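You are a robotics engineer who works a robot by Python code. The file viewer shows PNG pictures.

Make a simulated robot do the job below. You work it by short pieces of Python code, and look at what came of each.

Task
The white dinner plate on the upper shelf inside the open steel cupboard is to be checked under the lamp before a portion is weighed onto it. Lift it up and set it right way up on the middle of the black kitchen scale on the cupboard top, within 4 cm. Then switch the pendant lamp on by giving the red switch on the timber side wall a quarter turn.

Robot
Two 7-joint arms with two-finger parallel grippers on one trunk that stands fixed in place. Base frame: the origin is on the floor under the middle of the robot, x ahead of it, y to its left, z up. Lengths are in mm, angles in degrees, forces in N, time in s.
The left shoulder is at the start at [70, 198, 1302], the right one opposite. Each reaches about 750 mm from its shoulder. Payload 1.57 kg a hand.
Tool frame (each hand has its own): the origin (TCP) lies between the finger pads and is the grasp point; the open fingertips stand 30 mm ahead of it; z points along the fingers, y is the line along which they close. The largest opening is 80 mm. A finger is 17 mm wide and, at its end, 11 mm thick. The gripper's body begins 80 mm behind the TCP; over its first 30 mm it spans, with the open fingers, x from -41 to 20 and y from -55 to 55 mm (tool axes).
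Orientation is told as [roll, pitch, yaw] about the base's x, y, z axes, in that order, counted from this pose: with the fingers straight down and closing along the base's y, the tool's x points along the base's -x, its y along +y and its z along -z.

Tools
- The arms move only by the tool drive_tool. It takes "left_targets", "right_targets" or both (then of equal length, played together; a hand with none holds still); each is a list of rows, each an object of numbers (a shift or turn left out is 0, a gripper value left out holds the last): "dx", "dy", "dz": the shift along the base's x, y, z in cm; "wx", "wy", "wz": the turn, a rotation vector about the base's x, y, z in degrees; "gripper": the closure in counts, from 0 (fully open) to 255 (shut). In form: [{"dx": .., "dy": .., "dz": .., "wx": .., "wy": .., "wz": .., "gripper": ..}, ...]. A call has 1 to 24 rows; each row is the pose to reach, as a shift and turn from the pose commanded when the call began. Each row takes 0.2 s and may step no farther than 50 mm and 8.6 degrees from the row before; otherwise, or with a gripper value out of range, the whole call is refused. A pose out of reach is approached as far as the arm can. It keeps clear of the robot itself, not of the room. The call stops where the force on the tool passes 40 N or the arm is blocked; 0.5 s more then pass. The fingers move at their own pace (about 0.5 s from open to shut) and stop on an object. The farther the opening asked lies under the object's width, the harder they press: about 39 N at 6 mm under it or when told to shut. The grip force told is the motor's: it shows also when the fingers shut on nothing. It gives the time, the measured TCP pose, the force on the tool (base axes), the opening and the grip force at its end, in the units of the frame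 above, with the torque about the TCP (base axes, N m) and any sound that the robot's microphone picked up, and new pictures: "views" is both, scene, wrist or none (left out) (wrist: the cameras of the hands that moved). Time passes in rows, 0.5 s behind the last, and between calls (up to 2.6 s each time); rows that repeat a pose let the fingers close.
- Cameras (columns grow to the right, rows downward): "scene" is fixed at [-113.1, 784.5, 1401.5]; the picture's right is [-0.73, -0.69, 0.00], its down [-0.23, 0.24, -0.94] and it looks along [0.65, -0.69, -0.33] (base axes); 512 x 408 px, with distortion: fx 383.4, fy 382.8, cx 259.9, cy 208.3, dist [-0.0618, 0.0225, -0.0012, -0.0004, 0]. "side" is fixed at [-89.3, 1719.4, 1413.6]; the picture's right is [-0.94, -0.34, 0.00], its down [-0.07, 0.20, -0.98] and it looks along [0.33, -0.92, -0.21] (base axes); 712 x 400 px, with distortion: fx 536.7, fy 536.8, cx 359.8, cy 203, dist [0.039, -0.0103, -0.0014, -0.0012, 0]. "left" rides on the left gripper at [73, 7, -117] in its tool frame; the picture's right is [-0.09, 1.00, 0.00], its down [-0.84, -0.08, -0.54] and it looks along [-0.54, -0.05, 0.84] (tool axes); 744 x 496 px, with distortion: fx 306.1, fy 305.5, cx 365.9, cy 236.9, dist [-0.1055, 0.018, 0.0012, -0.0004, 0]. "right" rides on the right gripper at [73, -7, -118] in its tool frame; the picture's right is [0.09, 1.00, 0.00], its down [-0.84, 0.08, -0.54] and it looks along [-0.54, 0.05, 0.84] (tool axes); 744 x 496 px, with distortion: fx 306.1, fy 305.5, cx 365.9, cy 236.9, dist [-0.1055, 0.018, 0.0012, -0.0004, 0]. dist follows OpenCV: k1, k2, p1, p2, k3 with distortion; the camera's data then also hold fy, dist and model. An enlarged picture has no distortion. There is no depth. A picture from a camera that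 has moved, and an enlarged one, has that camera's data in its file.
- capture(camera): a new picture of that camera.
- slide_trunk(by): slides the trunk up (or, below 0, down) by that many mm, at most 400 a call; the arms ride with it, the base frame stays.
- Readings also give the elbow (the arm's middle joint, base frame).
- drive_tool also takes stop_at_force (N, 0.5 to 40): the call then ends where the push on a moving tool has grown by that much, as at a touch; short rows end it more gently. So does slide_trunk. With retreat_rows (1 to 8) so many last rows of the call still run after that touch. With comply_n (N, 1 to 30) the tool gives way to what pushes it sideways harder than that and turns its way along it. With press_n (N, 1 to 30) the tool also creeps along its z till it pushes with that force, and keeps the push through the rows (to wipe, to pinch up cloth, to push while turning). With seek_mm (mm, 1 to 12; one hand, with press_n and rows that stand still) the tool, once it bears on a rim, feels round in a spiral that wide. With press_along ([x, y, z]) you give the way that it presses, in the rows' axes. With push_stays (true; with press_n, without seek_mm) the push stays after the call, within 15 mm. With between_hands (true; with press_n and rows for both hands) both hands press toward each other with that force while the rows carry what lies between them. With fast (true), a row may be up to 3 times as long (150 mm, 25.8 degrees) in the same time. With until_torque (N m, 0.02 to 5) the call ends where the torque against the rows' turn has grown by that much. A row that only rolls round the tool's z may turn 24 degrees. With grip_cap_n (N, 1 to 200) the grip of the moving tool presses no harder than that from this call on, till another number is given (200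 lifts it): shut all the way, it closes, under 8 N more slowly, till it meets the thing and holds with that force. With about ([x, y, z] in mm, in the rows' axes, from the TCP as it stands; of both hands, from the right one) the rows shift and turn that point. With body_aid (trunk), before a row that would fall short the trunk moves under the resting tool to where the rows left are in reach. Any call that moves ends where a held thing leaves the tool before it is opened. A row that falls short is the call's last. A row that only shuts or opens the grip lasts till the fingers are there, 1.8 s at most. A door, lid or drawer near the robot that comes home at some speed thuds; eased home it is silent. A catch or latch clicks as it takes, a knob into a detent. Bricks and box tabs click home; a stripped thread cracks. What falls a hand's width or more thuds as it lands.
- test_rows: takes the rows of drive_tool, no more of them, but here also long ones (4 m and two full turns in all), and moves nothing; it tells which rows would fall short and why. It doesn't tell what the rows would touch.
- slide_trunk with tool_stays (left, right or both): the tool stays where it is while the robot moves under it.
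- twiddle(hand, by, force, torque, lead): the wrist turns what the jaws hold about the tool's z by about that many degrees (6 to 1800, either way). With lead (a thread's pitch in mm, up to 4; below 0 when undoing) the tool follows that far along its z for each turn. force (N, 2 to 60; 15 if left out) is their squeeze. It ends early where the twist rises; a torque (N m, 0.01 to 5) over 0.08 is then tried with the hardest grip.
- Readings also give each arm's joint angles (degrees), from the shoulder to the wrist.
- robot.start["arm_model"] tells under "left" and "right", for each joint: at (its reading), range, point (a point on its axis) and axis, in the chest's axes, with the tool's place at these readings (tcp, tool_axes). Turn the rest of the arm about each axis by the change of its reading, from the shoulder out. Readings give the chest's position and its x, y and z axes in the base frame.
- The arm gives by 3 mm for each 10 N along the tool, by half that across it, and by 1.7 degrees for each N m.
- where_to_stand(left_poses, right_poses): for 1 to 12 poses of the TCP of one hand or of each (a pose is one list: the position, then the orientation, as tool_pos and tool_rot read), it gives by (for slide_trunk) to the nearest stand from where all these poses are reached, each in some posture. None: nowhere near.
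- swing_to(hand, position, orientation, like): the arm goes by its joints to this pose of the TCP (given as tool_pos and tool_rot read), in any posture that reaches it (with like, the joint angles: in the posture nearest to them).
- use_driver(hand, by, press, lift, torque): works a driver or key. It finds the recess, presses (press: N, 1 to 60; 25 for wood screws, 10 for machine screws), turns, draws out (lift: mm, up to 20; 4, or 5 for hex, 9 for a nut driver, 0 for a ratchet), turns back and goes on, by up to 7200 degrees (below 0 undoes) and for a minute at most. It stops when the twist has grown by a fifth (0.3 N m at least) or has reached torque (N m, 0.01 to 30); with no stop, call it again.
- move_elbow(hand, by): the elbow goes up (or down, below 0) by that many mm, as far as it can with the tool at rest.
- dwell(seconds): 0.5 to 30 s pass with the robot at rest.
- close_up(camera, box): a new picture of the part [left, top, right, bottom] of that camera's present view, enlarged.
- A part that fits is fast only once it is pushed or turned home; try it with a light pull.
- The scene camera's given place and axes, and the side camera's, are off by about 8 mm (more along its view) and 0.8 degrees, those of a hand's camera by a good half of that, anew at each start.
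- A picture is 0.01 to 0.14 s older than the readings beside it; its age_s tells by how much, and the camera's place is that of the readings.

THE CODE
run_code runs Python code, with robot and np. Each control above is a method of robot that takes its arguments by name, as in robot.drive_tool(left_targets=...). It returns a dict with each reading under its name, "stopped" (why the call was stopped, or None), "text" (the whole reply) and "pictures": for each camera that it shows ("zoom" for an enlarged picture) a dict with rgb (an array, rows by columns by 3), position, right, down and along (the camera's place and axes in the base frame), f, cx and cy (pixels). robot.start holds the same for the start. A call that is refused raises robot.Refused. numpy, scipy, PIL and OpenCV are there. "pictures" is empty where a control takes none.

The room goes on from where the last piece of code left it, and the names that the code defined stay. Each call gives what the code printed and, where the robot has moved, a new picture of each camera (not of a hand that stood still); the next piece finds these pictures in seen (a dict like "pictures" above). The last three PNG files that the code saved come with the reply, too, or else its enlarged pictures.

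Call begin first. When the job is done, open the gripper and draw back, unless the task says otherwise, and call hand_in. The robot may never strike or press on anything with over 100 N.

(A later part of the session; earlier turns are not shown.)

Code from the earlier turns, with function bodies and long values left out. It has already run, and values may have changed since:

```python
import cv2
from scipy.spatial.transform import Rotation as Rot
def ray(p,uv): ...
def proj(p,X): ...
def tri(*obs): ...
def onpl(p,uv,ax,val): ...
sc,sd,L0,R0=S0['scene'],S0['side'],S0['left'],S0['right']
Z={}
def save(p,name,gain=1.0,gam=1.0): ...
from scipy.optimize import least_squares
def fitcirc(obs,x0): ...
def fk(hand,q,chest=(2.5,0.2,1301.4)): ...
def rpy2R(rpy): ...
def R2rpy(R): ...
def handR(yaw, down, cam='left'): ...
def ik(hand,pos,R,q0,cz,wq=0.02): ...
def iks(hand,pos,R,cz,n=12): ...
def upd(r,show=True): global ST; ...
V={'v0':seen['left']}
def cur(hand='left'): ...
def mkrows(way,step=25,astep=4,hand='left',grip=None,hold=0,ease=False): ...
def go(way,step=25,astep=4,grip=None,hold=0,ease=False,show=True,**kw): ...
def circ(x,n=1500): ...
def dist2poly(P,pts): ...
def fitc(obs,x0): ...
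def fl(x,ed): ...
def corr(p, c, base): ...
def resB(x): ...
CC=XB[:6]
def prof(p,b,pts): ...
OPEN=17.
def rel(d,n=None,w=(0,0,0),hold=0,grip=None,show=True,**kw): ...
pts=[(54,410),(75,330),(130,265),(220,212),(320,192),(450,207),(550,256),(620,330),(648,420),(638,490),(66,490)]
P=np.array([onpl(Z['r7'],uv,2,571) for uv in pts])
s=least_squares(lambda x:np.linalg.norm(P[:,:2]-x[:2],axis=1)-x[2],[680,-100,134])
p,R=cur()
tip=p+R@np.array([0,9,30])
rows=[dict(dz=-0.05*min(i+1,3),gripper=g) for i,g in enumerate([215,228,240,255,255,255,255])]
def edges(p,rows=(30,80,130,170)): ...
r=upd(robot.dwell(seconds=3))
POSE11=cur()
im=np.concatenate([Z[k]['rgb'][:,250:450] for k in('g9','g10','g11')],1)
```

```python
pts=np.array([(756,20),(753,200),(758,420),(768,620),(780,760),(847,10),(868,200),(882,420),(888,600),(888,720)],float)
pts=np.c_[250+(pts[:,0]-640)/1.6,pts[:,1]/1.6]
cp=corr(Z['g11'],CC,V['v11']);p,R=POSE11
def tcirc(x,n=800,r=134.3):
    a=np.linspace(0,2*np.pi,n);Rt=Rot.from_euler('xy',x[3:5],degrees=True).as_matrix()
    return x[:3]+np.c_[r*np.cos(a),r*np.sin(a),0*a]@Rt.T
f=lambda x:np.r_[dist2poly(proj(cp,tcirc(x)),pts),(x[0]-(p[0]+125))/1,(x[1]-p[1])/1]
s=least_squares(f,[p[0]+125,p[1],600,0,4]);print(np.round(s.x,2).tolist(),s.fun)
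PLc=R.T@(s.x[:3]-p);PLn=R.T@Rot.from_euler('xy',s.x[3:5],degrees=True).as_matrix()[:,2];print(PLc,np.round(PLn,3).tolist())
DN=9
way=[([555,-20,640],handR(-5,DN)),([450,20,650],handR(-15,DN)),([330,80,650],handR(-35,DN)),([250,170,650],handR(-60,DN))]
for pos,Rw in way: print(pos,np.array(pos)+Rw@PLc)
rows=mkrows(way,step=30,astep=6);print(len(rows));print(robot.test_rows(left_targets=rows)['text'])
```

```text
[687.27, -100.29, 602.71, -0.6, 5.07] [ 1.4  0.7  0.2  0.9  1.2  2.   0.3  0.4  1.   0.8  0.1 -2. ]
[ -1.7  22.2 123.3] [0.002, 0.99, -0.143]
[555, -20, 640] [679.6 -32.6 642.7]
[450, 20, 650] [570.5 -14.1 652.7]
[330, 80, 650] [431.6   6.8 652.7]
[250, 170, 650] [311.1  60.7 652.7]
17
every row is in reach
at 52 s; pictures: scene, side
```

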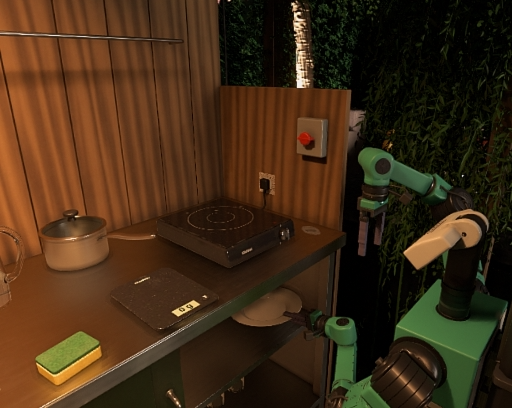

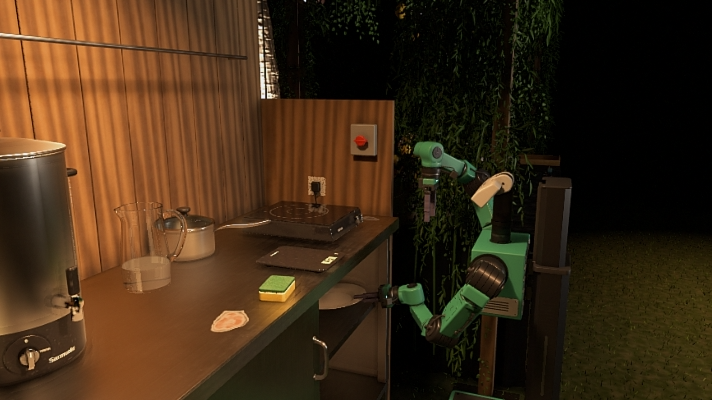

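```python
print('chest corner',tri((sc,(414,213)),(sd,(477,171))))
DN=8.3
r=go([([555,-25,635],handR(-5,DN)),([450,20,650],handR(-15,DN))],step=11,astep=1.5,hold=1,views='both')
```

```text
chest corner (array([ 118. ,  149.2, 1173.6]), array([1.3, 1.3]))
t 56.9 stopped None
  tool_pos [449.2, 20.1, 651.5];  tool_rot [82.1, 0.3, -105.1];  ft_force [-0.1, -0.3, -6.0];  moment [0.23, 0.75, -0.02];  opening 3.7;  gripper_force 38.4;  joint angles [9.8, 37.2, -63.8, 122.1, -54.4, -53.7, -8.2];  elbow [119.9, 327.2, 643.9];  chest position [2.1, 0.4, 851.5];
at 57 s; pictures: scene, left, side
```

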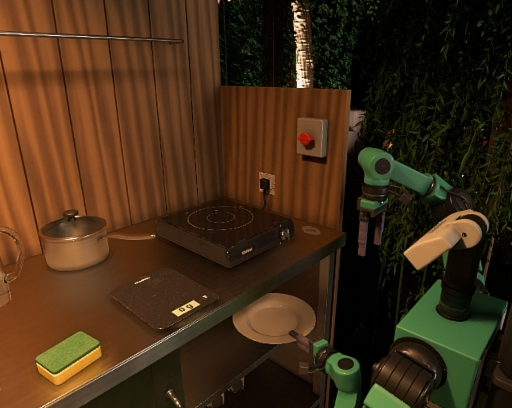

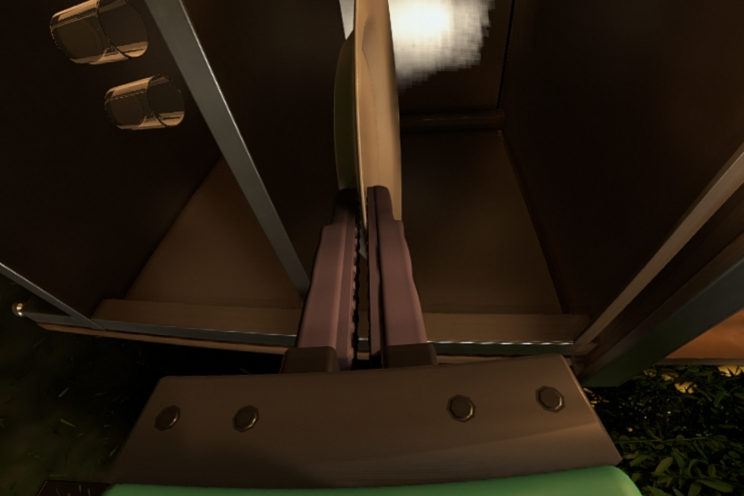

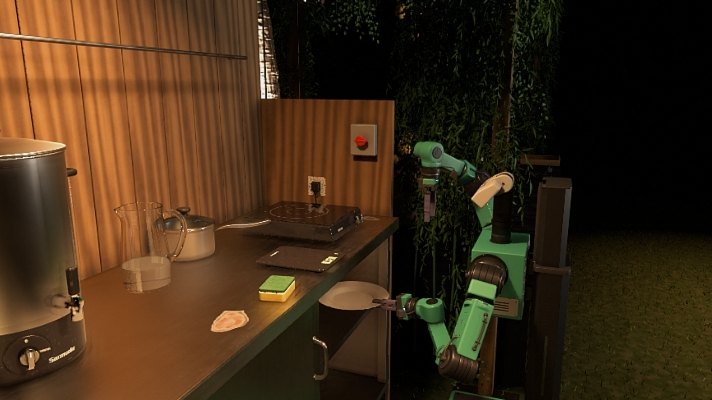

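```python
r=upd(robot.slide_trunk(by=110,tool_stays='left'))
way=[([330,90,650],handR(-35,DN)),([222,190,650],handR(-60,DN))]
print(robot.test_rows(left_targets=mkrows(way,step=13,astep=2.3))['text'],len(mkrows(way,step=13,astep=2.3)))
r=go(way,step=13,astep=2.3,views='both')
p,R=cur();print('plate',p+R@PLc)
```

```text
t 59.1 stopped None
  tool_pos [449.8, 19.2, 651.5];  tool_rot [81.6, 0.4, -105.0];  ft_force [-0.1, 0.0, -6.0];  moment [0.24, 0.73, -0.01];  opening 3.7;  gripper_force 38.6;  joint angles [8.0, 34.6, -66.3, 99.7, -74.1, -46.8, 17.0];  elbow [109.9, 318.5, 745.4];  chest position [2.4, -1.0, 958.8];
every row is in reach 23
t 64.3 stopped None
  tool_pos [219.3, 191.7, 651.8];  tool_rot [81.8, 0.5, -149.8];  ft_force [-0.1, -0.3, -6.7];  moment [0.66, 0.37, 0.01];  opening 3.7;  gripper_force 38.9;  joint angles [5.1, 95.8, -76.7, 111.5, -148.5, -59.1, 97.3];  elbow [75.8, 450.2, 959.8];  chest position [2.0, -0.1, 959.2];
plate [280.8  82.6 656.2]
at 64 s; pictures: scene, right, left, side
```

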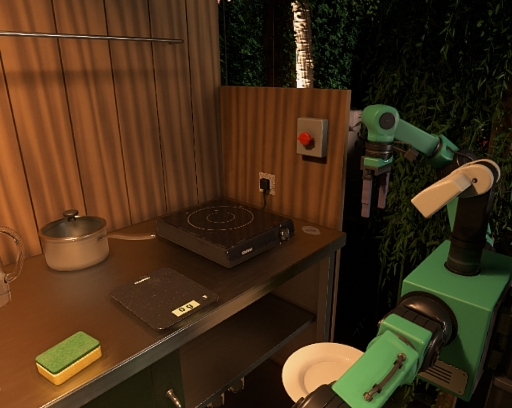

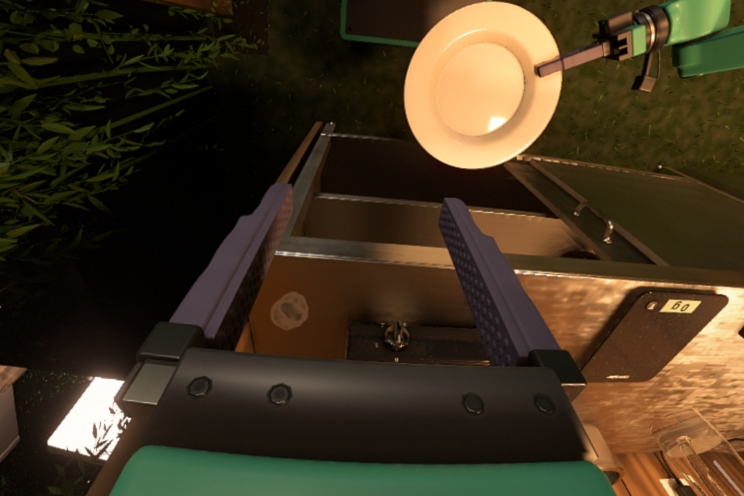

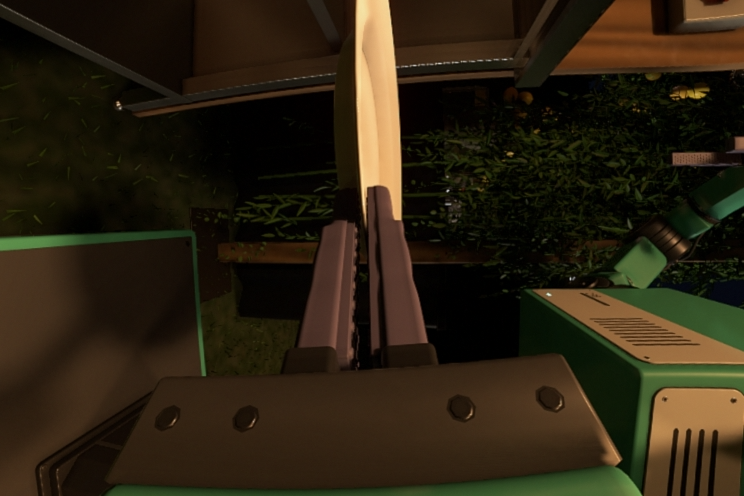

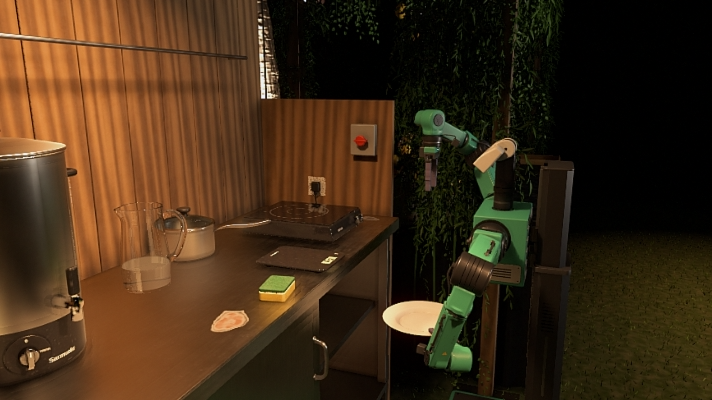

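```python
V['r12']=seen['right']
print('corner',tri((R0,(294,158)),(V['r12'],(273,254)),(V['r2'],(262,287))))
e=[onpl(V['r12'],uv,2,900) for uv in [(273,254),(440,267),(620,277)]];print(e)
print('plate far edge',onpl(V['r12'],(475,168),2,656))
if min(a[0] for a in e)>445:
    r=upd(robot.slide_trunk(by=335,stop_at_force=6))
```

```text
corner (array([ 469.1, -228.8,  894.7]), array([28.2, 13.6, 14.7]))
[array([ 466.4, -213.5,  900. ]), array([467.6,  -5.3, 900. ]), array([464.6, 255.7, 900. ])]
plate far edge [414.5 102.3 656. ]
t 85.7 stopped None
  tool_pos [220.5, 191.3, 983.7];  tool_rot [82.1, -0.2, -149.8];  ft_force [-1.5, 0.3, -5.5];  moment [0.66, 0.37, 0.01];  opening 3.7;  gripper_force 39.1;  joint angles [7.2, 94.9, -78.8, 110.7, -149.0, -59.4, 98.1];  elbow [78.8, 450.0, 1288.0];  chest position [3.2, 1.0, 1296.1];
at 86 s; pictures: scene, right, left, side
```

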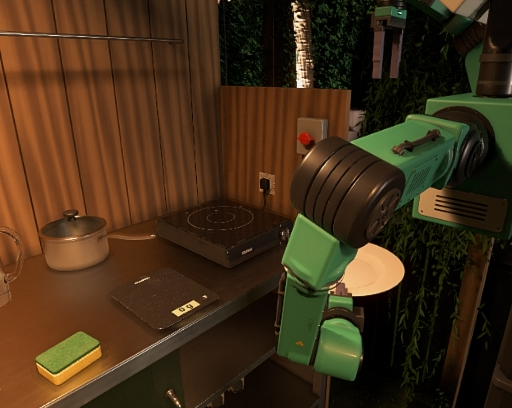

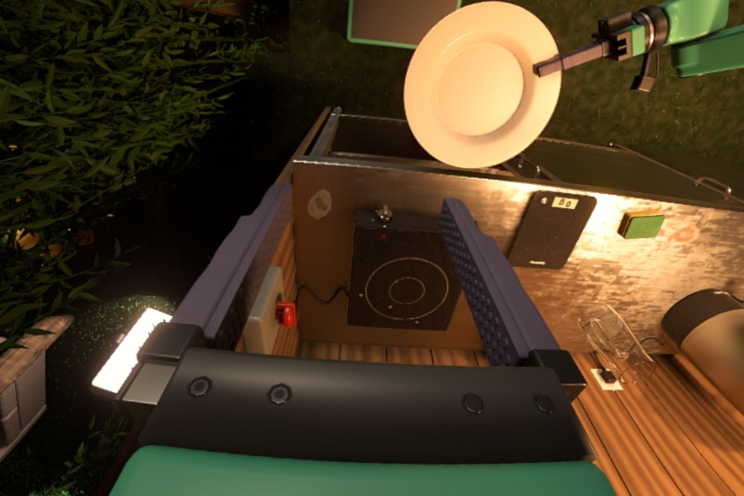

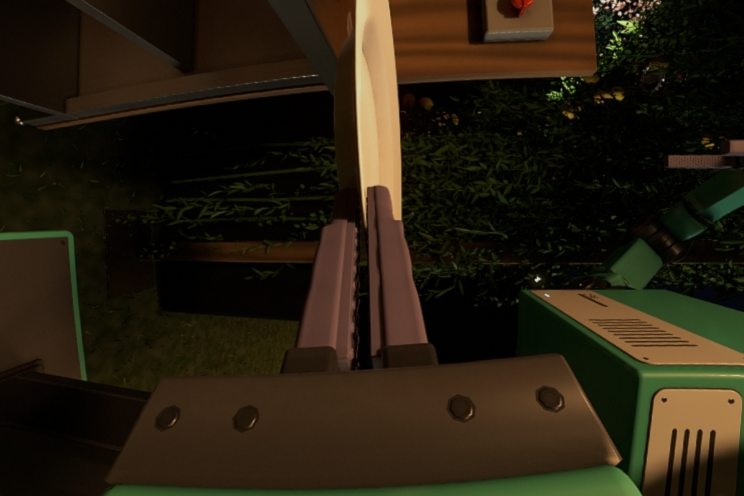

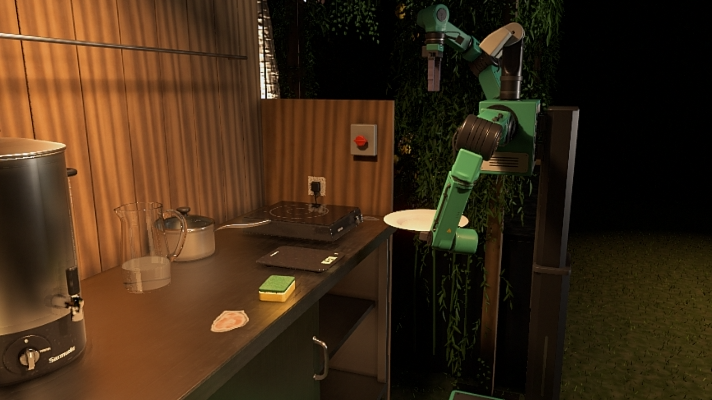

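```python
way=[([265,290,990],handR(-32,DN)),([330,375,990],handR(0,DN))]
rows=mkrows(way,step=13,astep=2.8);print(robot.test_rows(left_targets=rows)['text'],len(rows))
r=go(way,step=13,astep=2.8,hold=1,views='both')
p,R=cur();print('plate',p+R@PLc)
V['v13']=r['pictures']['left']
Z['s13']=robot.close_up(camera='left',box=[180,0,480,200])['pictures']['zoom']
save(Z['s13'],'a.png',1.5,0.65)
```

```text
every row is in reach 22
t 90.9 stopped None
  tool_pos [330.4, 374.3, 991.2];  tool_rot [81.8, -0.2, -89.8];  ft_force [-0.3, 0.2, -6.7];  moment [0.03, 0.78, 0.0];  opening 3.7;  gripper_force 39.2;  joint angles [5.8, 95.8, -86.3, 105.7, -86.4, -72.7, 79.7];  elbow [75.2, 451.2, 1296.0];  chest position [2.3, 1.9, 1295.6];
plate [455.6 373.  995.6]
at 91 s; pictures: scene, left, side, a.png
```

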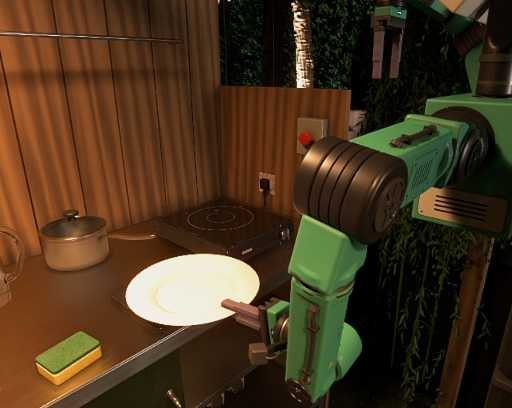

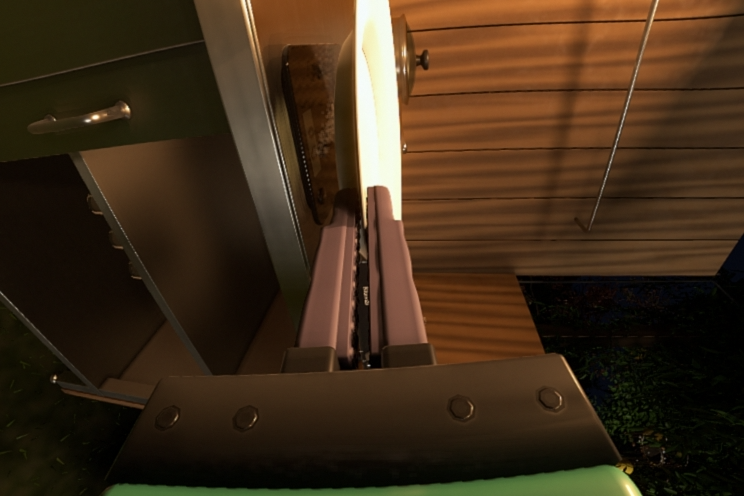

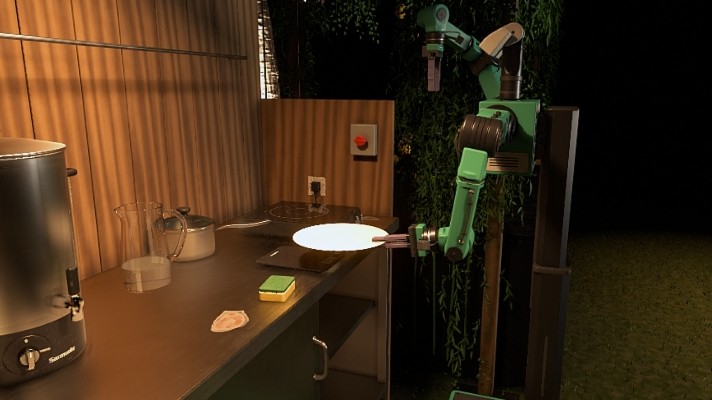

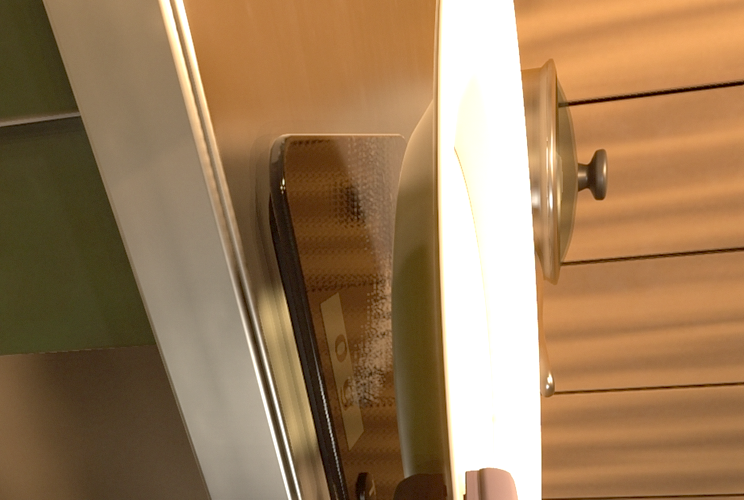

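```python
a=corr(Z['l1'],CC,L0);b=corr(Z['s13'],CC,V['v13'])
zs=[]
for u,v in [((282,150),(350,451)),((385,140),(321,306)),((381,179),(339,293)),((280,188),(363,430)),((240,174),(364,487))]:
    X,e=tri((a,u),(b,v));print(X,e);zs.append(X[2])
zs=np.mean(zs[:4])
P=np.array([onpl(a,uv,2,zs) for uv in [(190,137),(478,111),(188,437)]]);print(P,(P[1]+P[2])/2)
print([onpl(b,uv,2,zs) for uv in [(300,135),(400,136),(287,200),(340,480)]])
print(np.array([onpl(Z['r1'],uv,2,zs) for uv in [(522,264),(675,276),(590,434),(463,425)]]))
print('T',onpl(a,(240,174),2,zs+2),onpl(a,(226,174),2,zs+2))
```

```text
[476.  340.2 919.3] [2.7 2.7]
[474.7 399.5 919.9] [1.8 1.8]
[498.7 400.1 919.7] [1.8 1.8]
[499.9 340.8 918.5] [2.8 2.8]
[489.6 316.8 917.4] [3.2 3.2]
[[461.4 283.3 919.3]
 [461.8 449.6 919.3]
 [677.4 284.6 919.3]] [569.6 367.1 919.3]
[array([490.8, 455.5, 919.3]), array([652.9, 457.2, 919.3]), array([465.9, 436.8, 919.3]), array([461.8, 336. , 919.3])]
[[470.  275.6 919.3]
 [468.4 448.5 919.3]
 [690.4 456.  919.3]
 [691.  287.4 919.3]]
T [486.1 313.1 921.3] [485.3 304.7 921.3]
at 91 s; pictures: none, as the robot has not moved
```

```python
Rw=handR(0,DN);C=np.array([577,370.5,919+27+16.])
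T=C-Rw@PLc;print(T)
r=go([([T[0],T[1],985],Rw),(T,Rw)],step=9,hold=2,views='both')
p,R=cur();print('plate',p+R@PLc)
V['v14']=r['pictures']['left']
Z['s14']=robot.close_up(camera='left',box=[200,0,560,240])['pictures']['zoom']
Z['d14']=robot.close_up(camera='side',box=[235,215,385,299])['pictures']['zoom']
save(Z['s14'],'a.png',1.2,0.65);save(Z['d14'],'b.png',1.2,0.65)
```

```text
[451.8 372.2 957.8]
t 95.2 stopped None
  tool_pos [451.1, 372.9, 957.1];  tool_rot [81.3, 0.1, -90.1];  ft_force [0.0, -0.5, -7.1];  moment [-0.02, 0.75, 0.02];  opening 3.7;  gripper_force 38.9;  joint angles [15.3, 79.5, -75.0, 87.8, -86.4, -51.5, 79.7];  elbow [99.8, 439.0, 1230.0];  chest position [1.6, 1.8, 1296.9];
plate [576.3 371.  960.4]
at 95 s; pictures: scene, left, side, a.png, b.png
```

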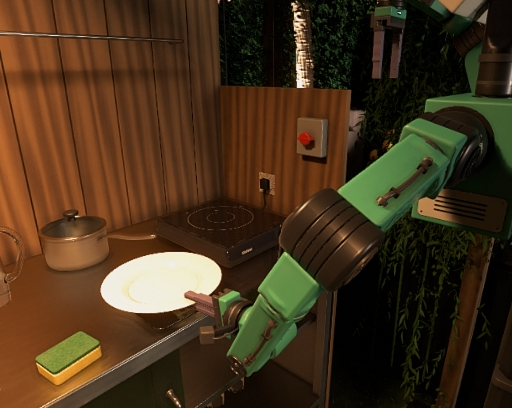

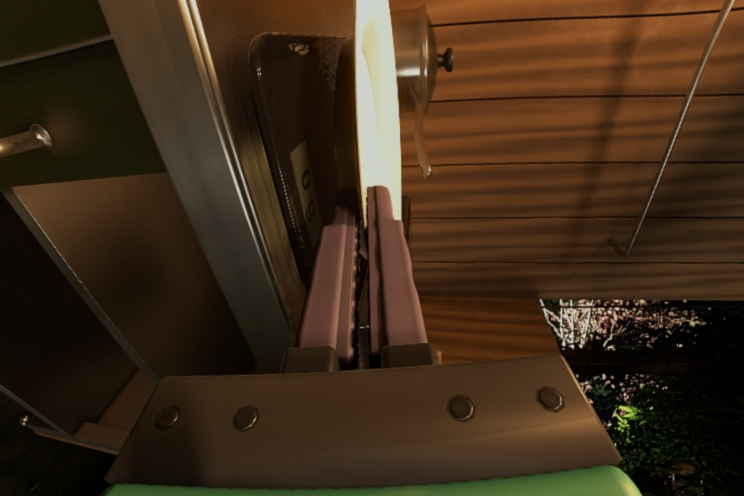

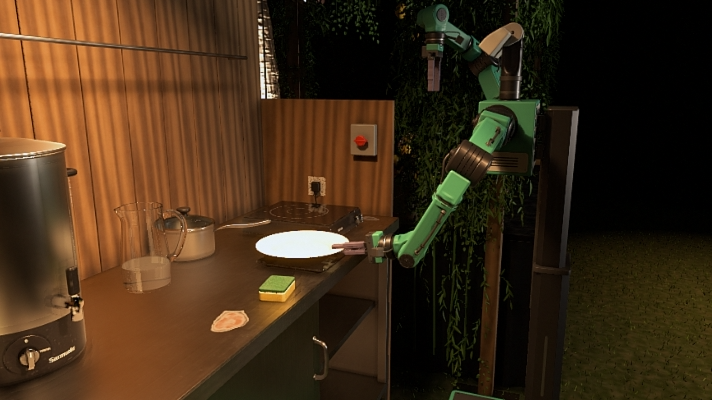

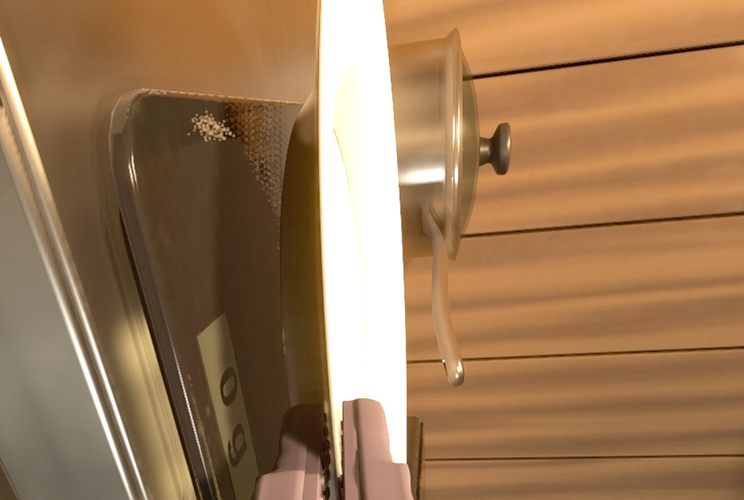

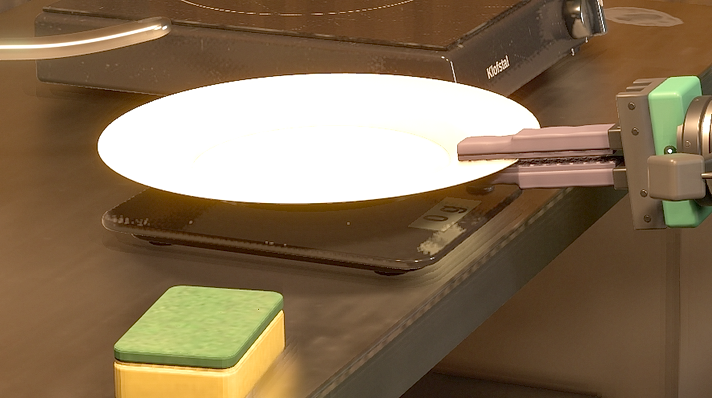

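```python
c=corr(Z['s14'],CC,V['v14'])
print(tri((a,(385,140)),(b,(321,306)),(c,(197,337))),tri((a,(381,179)),(b,(339,293)),(c,(224,313))))
r=rel([0,0,-15],n=15,hold=3,stop_at_force=3,views='wrist')
r=upd(robot.dwell(seconds=0.6))
Z['s15']=robot.close_up(camera='left',box=[250,60,490,260])['pictures']['zoom']
Z['d15']=robot.close_up(camera='side',box=[265,225,375,287])['pictures']['zoom']
save(Z['s15'],'a.png',1.2,0.65);save(Z['d15'],'b.png',1.2,0.65)
```

```text
(array([475. , 400. , 920.7]), array([2.8, 1.1, 2. ])) (array([498.8, 400.4, 920.5]), array([2.5, 1.4, 1.4]))
t 98.9 stopped None
  tool_pos [450.5, 371.4, 944.2];  tool_rot [81.3, 0.1, -90.1];  ft_force [0.3, -0.8, -6.4];  moment [0.02, 0.77, 0.01];  opening 3.7;  gripper_force 38.7;  joint angles [15.0, 76.6, -75.3, 84.3, -87.8, -52.1, 80.6];  elbow [98.7, 434.2, 1216.7];  chest position [1.7, 1.8, 1296.9];
t 99.5 stopped None
  tool_pos [450.6, 371.5, 944.3];  tool_rot [81.3, 0.1, -90.1];  ft_force [0.7, 0.2, -7.3];  moment [-0.01, 0.76, 0.04];  opening 3.7;  gripper_force 38.3;  joint angles [15.0, 76.6, -75.3, 84.3, -87.8, -52.1, 80.6];  elbow [98.7, 434.2, 1216.7];  chest position [1.7, 1.8, 1296.9];
at 100 s; pictures: scene, left, side, a.png, b.png
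```

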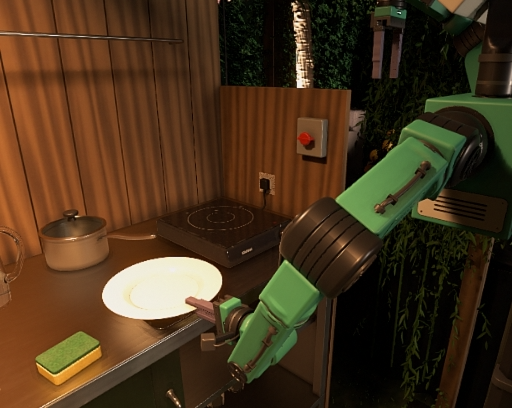

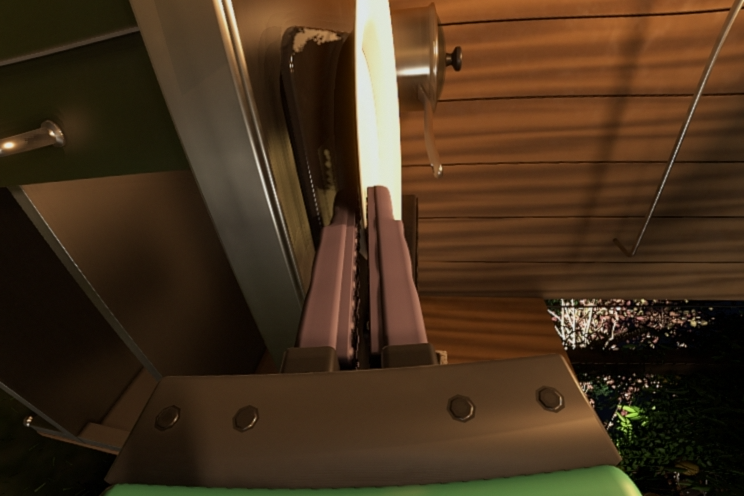

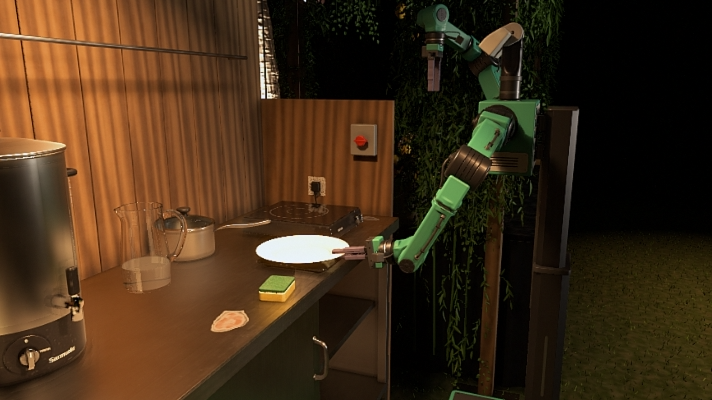

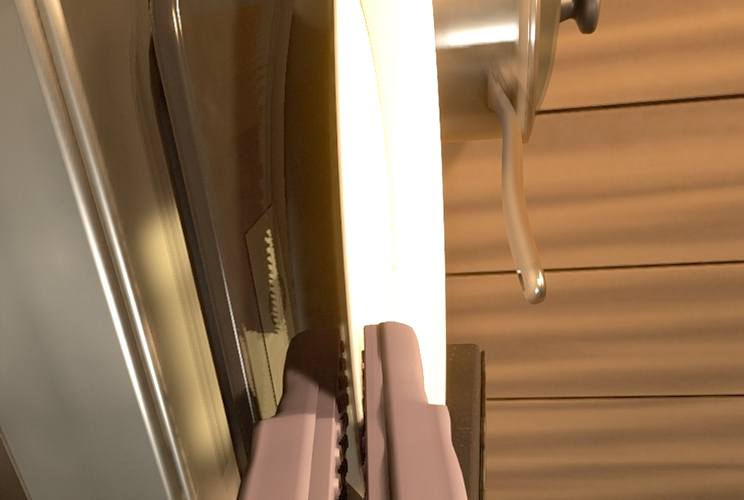

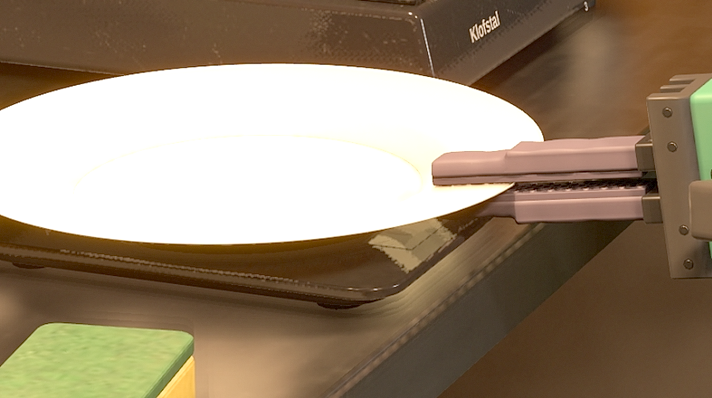

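```python
for i in range(8):
    r=rel([0,0,-1],n=1,hold=4,stop_at_force=4,show=False)
    print(r['stopped'],r['left_tool_pos'],r['left_tool_rot'],r['left_ft_force'],r['left_moment'])
    if r['stopped'] or r['left_moment'][1]<0.66 or r['left_ft_force'][2]>-4.5: break
```

```text
None [450.1, 370.4, 942.3] [81.3, 0.1, -90.1] [0.2, -0.2, -6.0] [0.04, 0.75, -0.04]
None [451.1, 373.4, 939.8] [81.4, 0.2, -90.0] [0.9, 0.0, -6.3] [0.05, 0.74, 0.01]
None [449.9, 371.9, 939.6] [81.7, 0.2, -90.1] [-0.6, 0.0, -4.9] [0.07, 0.61, -0.02]
at 103 s; pictures: scene, side
```

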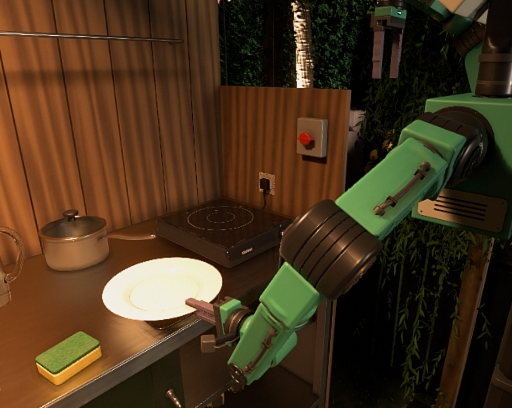

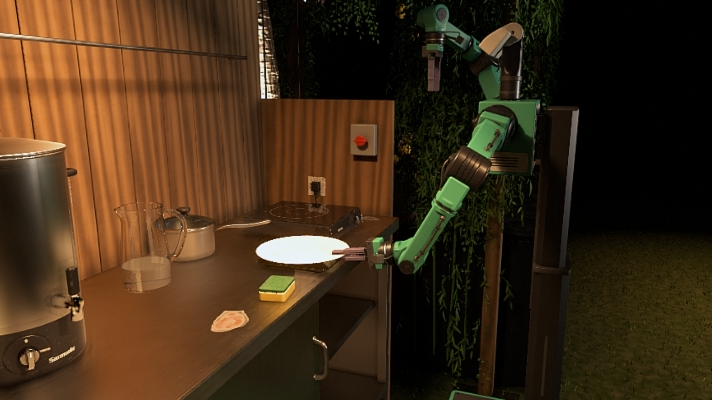

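```python
for i in range(3):
    r=rel([0.1,0,0.5],n=3,w=(0,1.5,0),hold=4,show=False)
    print(r['stopped'],r['left_tool_pos'],r['left_tool_rot'],r['left_ft_force'],r['left_moment'])
    if r['stopped'] or r['left_moment'][1]<0.05 or r['left_ft_force'][2]>1.5: break
Z['s16']=robot.close_up(camera='left',box=[250,100,490,260])['pictures']['zoom']
save(Z['s16'],'a.png',1.2,0.65)
```

```text
None [450.2, 371.5, 941.7] [80.8, 0.2, -90.1] [0.8, 1.3, -2.2] [0.07, 0.04, 0.05]
at 105 s; pictures: scene, side, a.png
```

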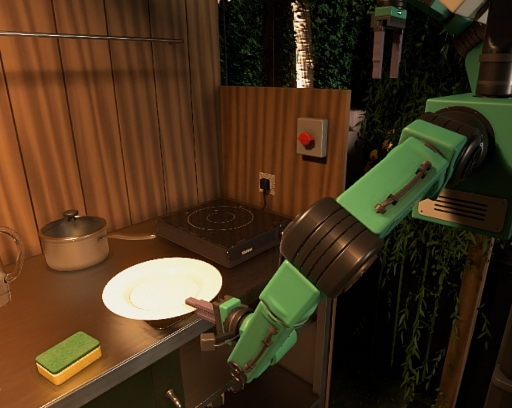

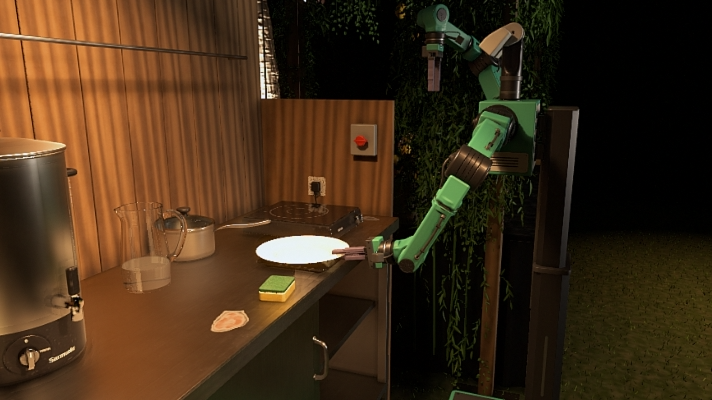

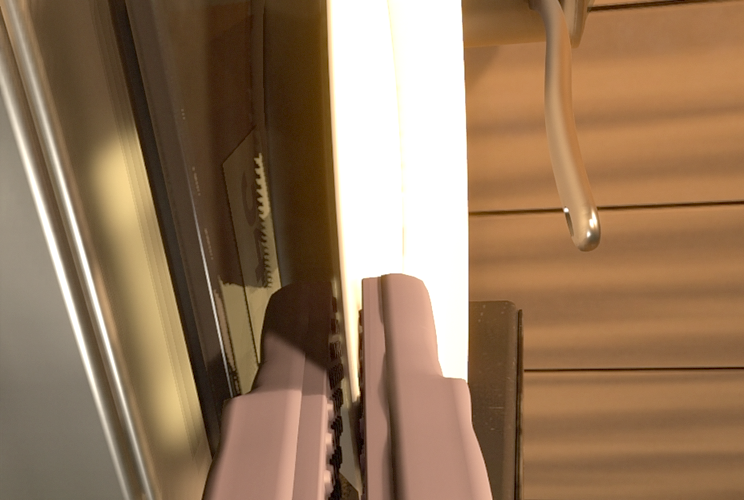

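```python
rows=[dict(gripper=g) for g in (243,232,222,213,213,213)]
r=upd(robot.drive_tool(left_targets=rows))
r=rel([0,0,1.5],n=3,w=(0,2.5,0),hold=3,views='wrist')
Z['s17']=robot.close_up(camera='left',box=[270,130,495,280])['pictures']['zoom']
Z['d17']=robot.close_up(camera='side',box=[265,225,375,287])['pictures']['zoom']
save(Z['s17'],'a.png',1.1,0.7);save(Z['d17'],'b.png',1.2,0.65)
```

```text
t 106.6 stopped None
  tool_pos [450.4, 371.0, 941.1];  tool_rot [79.9, 0.0, -90.6];  ft_force [-1.2, -0.2, -0.2];  moment [0.02, 0.0, 0.05];  opening 12.6;  gripper_force 0.1;  joint angles [15.3, 77.0, -75.2, 84.3, -88.2, -50.1, 81.2];  elbow [99.6, 434.9, 1220.8];  chest position [1.9, 1.6, 1295.1];
t 107.9 stopped None
  tool_pos [452.0, 371.6, 941.6];  tool_rot [77.6, 0.0, -90.5];  ft_force [-0.6, 0.3, 0.0];  moment [-0.01, 0.02, -0.01];  opening 12.6;  gripper_force 0.1;  joint angles [15.7, 78.6, -74.9, 86.2, -86.9, -47.2, 80.3];  elbow [94.9, 438.1, 1223.9];  chest position [1.9, 1.6, 1295.1];
at 108 s; pictures: scene, left, side, a.png, b.png
```

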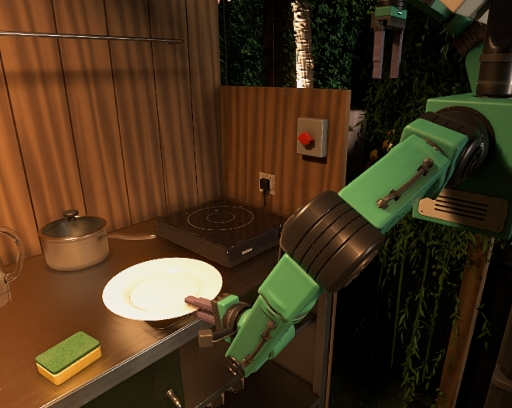

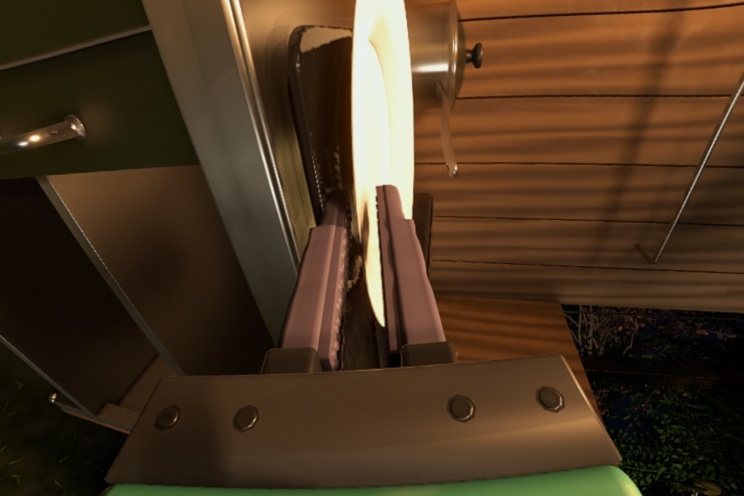

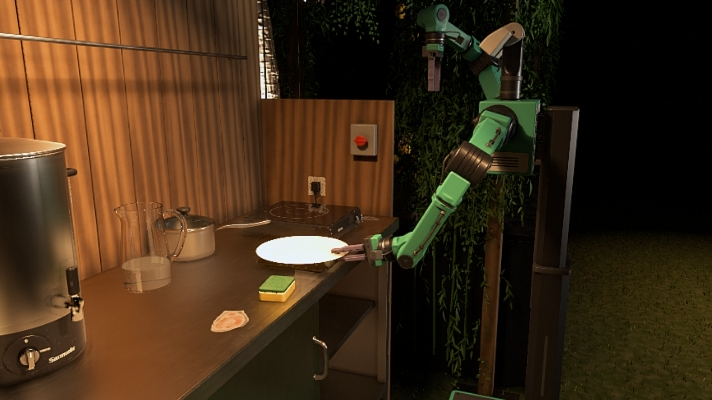

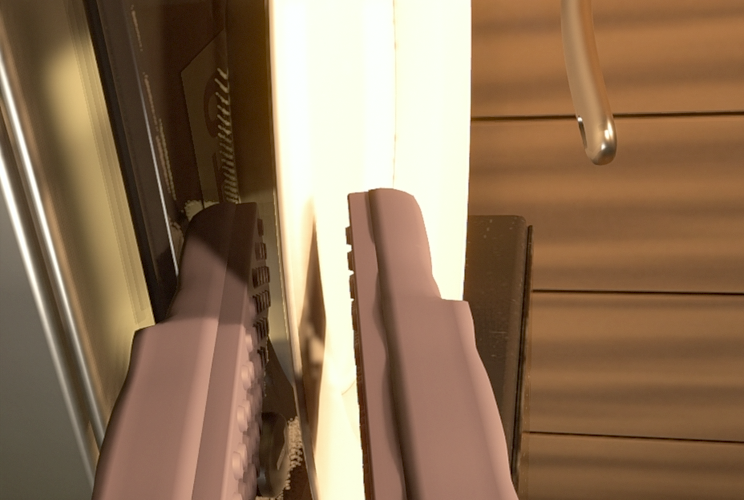

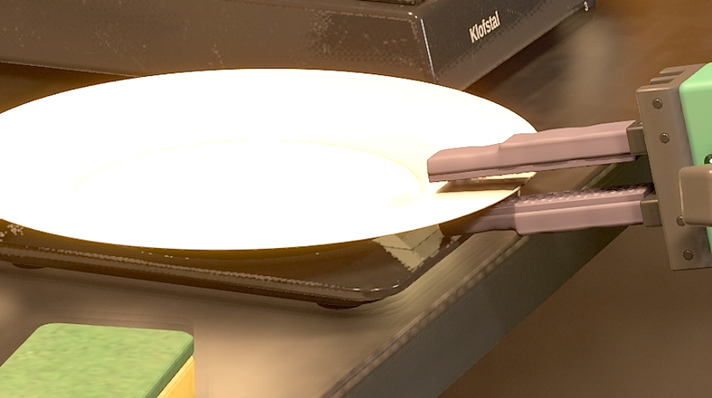

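```python
r=rel(-55*handR(0,13.5)[:,2],n=14,hold=1,stop_at_force=3)
if not r['stopped']:
    r=rel([-60,0,12],n=5,hold=2,views='both')
    V['v18']=r['pictures']['left']
    Z['s18']=robot.close_up(camera='left',box=[200,0,560,260])['pictures']['zoom']
    Z['r18']=robot.close_up(camera='right',box=[460,160,660,294])['pictures']['zoom']
    Z['c18']=robot.close_up(camera='scene',box=[95,245,235,350])['pictures']['zoom']
    save(Z['s18'],'a.png',1.1,0.7);save(Z['r18'],'b.png',1.0,0.9);save(Z['c18'],'c.png',1.0,0.8)
```

```text
t 111.3 stopped None
  tool_pos [397.7, 372.4, 955.5];  tool_rot [77.6, 0.0, -90.5];  ft_force [0.4, -0.5, 0.3];  moment [-0.02, 0.01, 0.0];  opening 12.6;  gripper_force 0.0;  joint angles [9.7, 86.7, -78.0, 95.8, -85.2, -56.3, 79.2];  elbow [82.4, 446.2, 1257.1];  chest position [1.7, 1.6, 1295.1];
t 113.0 stopped None
  tool_pos [337.9, 373.9, 967.6];  tool_rot [77.6, 0.0, -90.5];  ft_force [-0.4, 0.6, -0.5];  moment [0.02, 0.0, -0.05];  opening 12.6;  gripper_force 0.1;  joint angles [4.1, 93.4, -82.8, 102.6, -86.1, -66.8, 79.9];  elbow [72.4, 450.3, 1286.1];  chest position [1.7, 1.7, 1295.1];
at 113 s; pictures: scene, left, side, a.png, b.png, c.png
```

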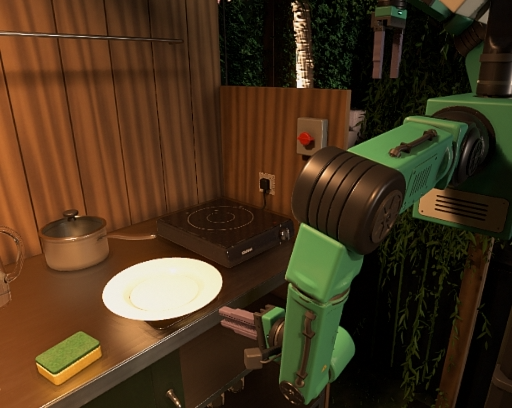

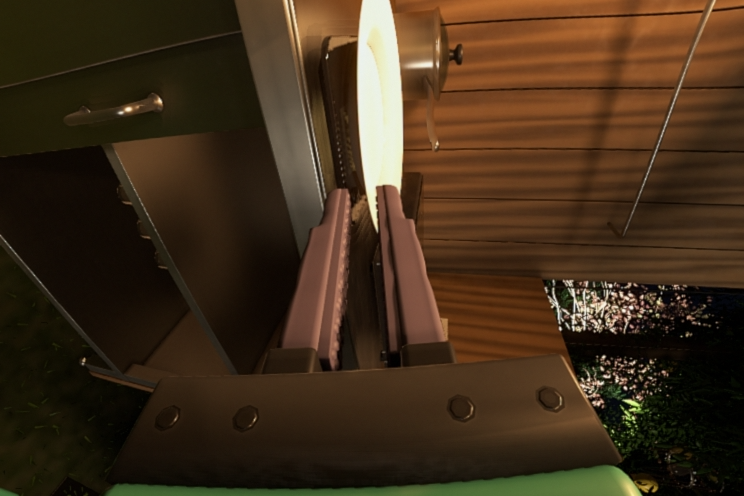

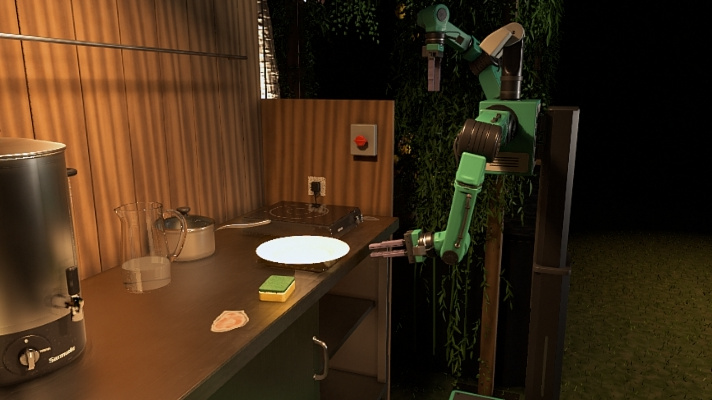

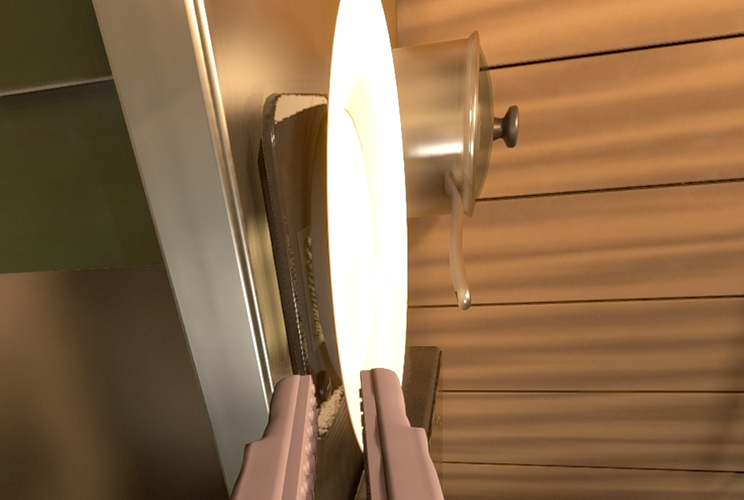

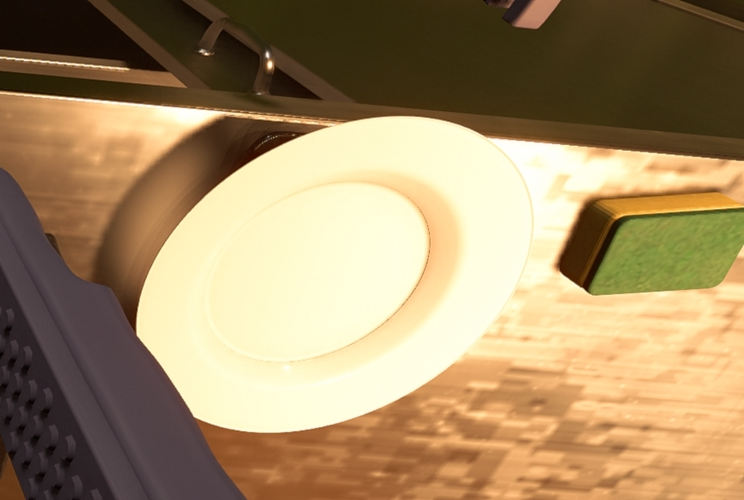

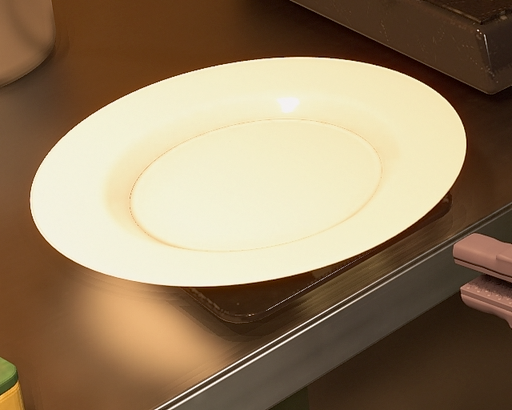

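```python
def fitflat(p,pts,z):
    P=np.array([onpl(p,uv,2,z) for uv in pts])
    s=least_squares(lambda x:np.linalg.norm(P[:,:2]-x[:2],axis=1)-x[2],[570,370,134]);return s.x
print('scene',fitflat(Z['c18'],[(30,200),(60,142),(150,87),(290,57),(400,74),(466,145),(440,200),(340,260),(200,286),(80,265)],947),'scale was 576,381')
print('right',fitflat(Z['r18'],[(137,320),(175,230),(270,152),(400,116),(490,141),(534,220),(505,310),(400,396),(270,432),(195,418)],947),'scale was 580,366')
Z['wr']=robot.close_up(camera='right',box=[225,255,345,360])['pictures']['zoom']
Z['wd']=robot.close_up(camera='side',box=[310,110,420,172])['pictures']['zoom']
save(Z['wr'],'a.png',1.1,0.75);save(Z['wd'],'b.png',1.1,0.75)
print(tri((corr(L0,CC,L0),(126,345)),(R0,(291,313))))
print(tri((corr(L0,CC,L0),(126,345)),(R0,(291,313)),(corr(V['v1'],CC,V['v1']),(736,301))))
for yaw in (-90,-80,-70):
  for x in (570,590,610):
    print(yaw,x,robot.where_to_stand(left_poses=[[x,-185,1195,*R2rpy(handR(yaw,0))]])['text'],robot.where_to_stand(right_poses=[[x,-185,1195,*R2rpy(handR(yaw,0))]])['text'])
```

```text
scene [572.3 379.7 134.4] scale was 576,381
right [575.8 366.5 133.3] scale was 580,366
(array([ 602.3, -204.1, 1208.4]), array([0.5, 0.5]))
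(array([ 612.7, -209.1, 1200.2]), array([5.4, 2.7, 3.7]))
-90 570 by: None by: None
-90 590 by: None by: None
-90 610 by: None by: None
-80 570 by: -100.0 by: -100.0
-80 590 by: -100.0 by: None
-80 610 by: None by: None
-70 570 by: -100.0 by: -100.0
-70 590 by: -100.0 by: -100.0
-70 610 by: -100.0 by: -100.0
at 113 s; pictures: scene, side, a.png, b.png
```

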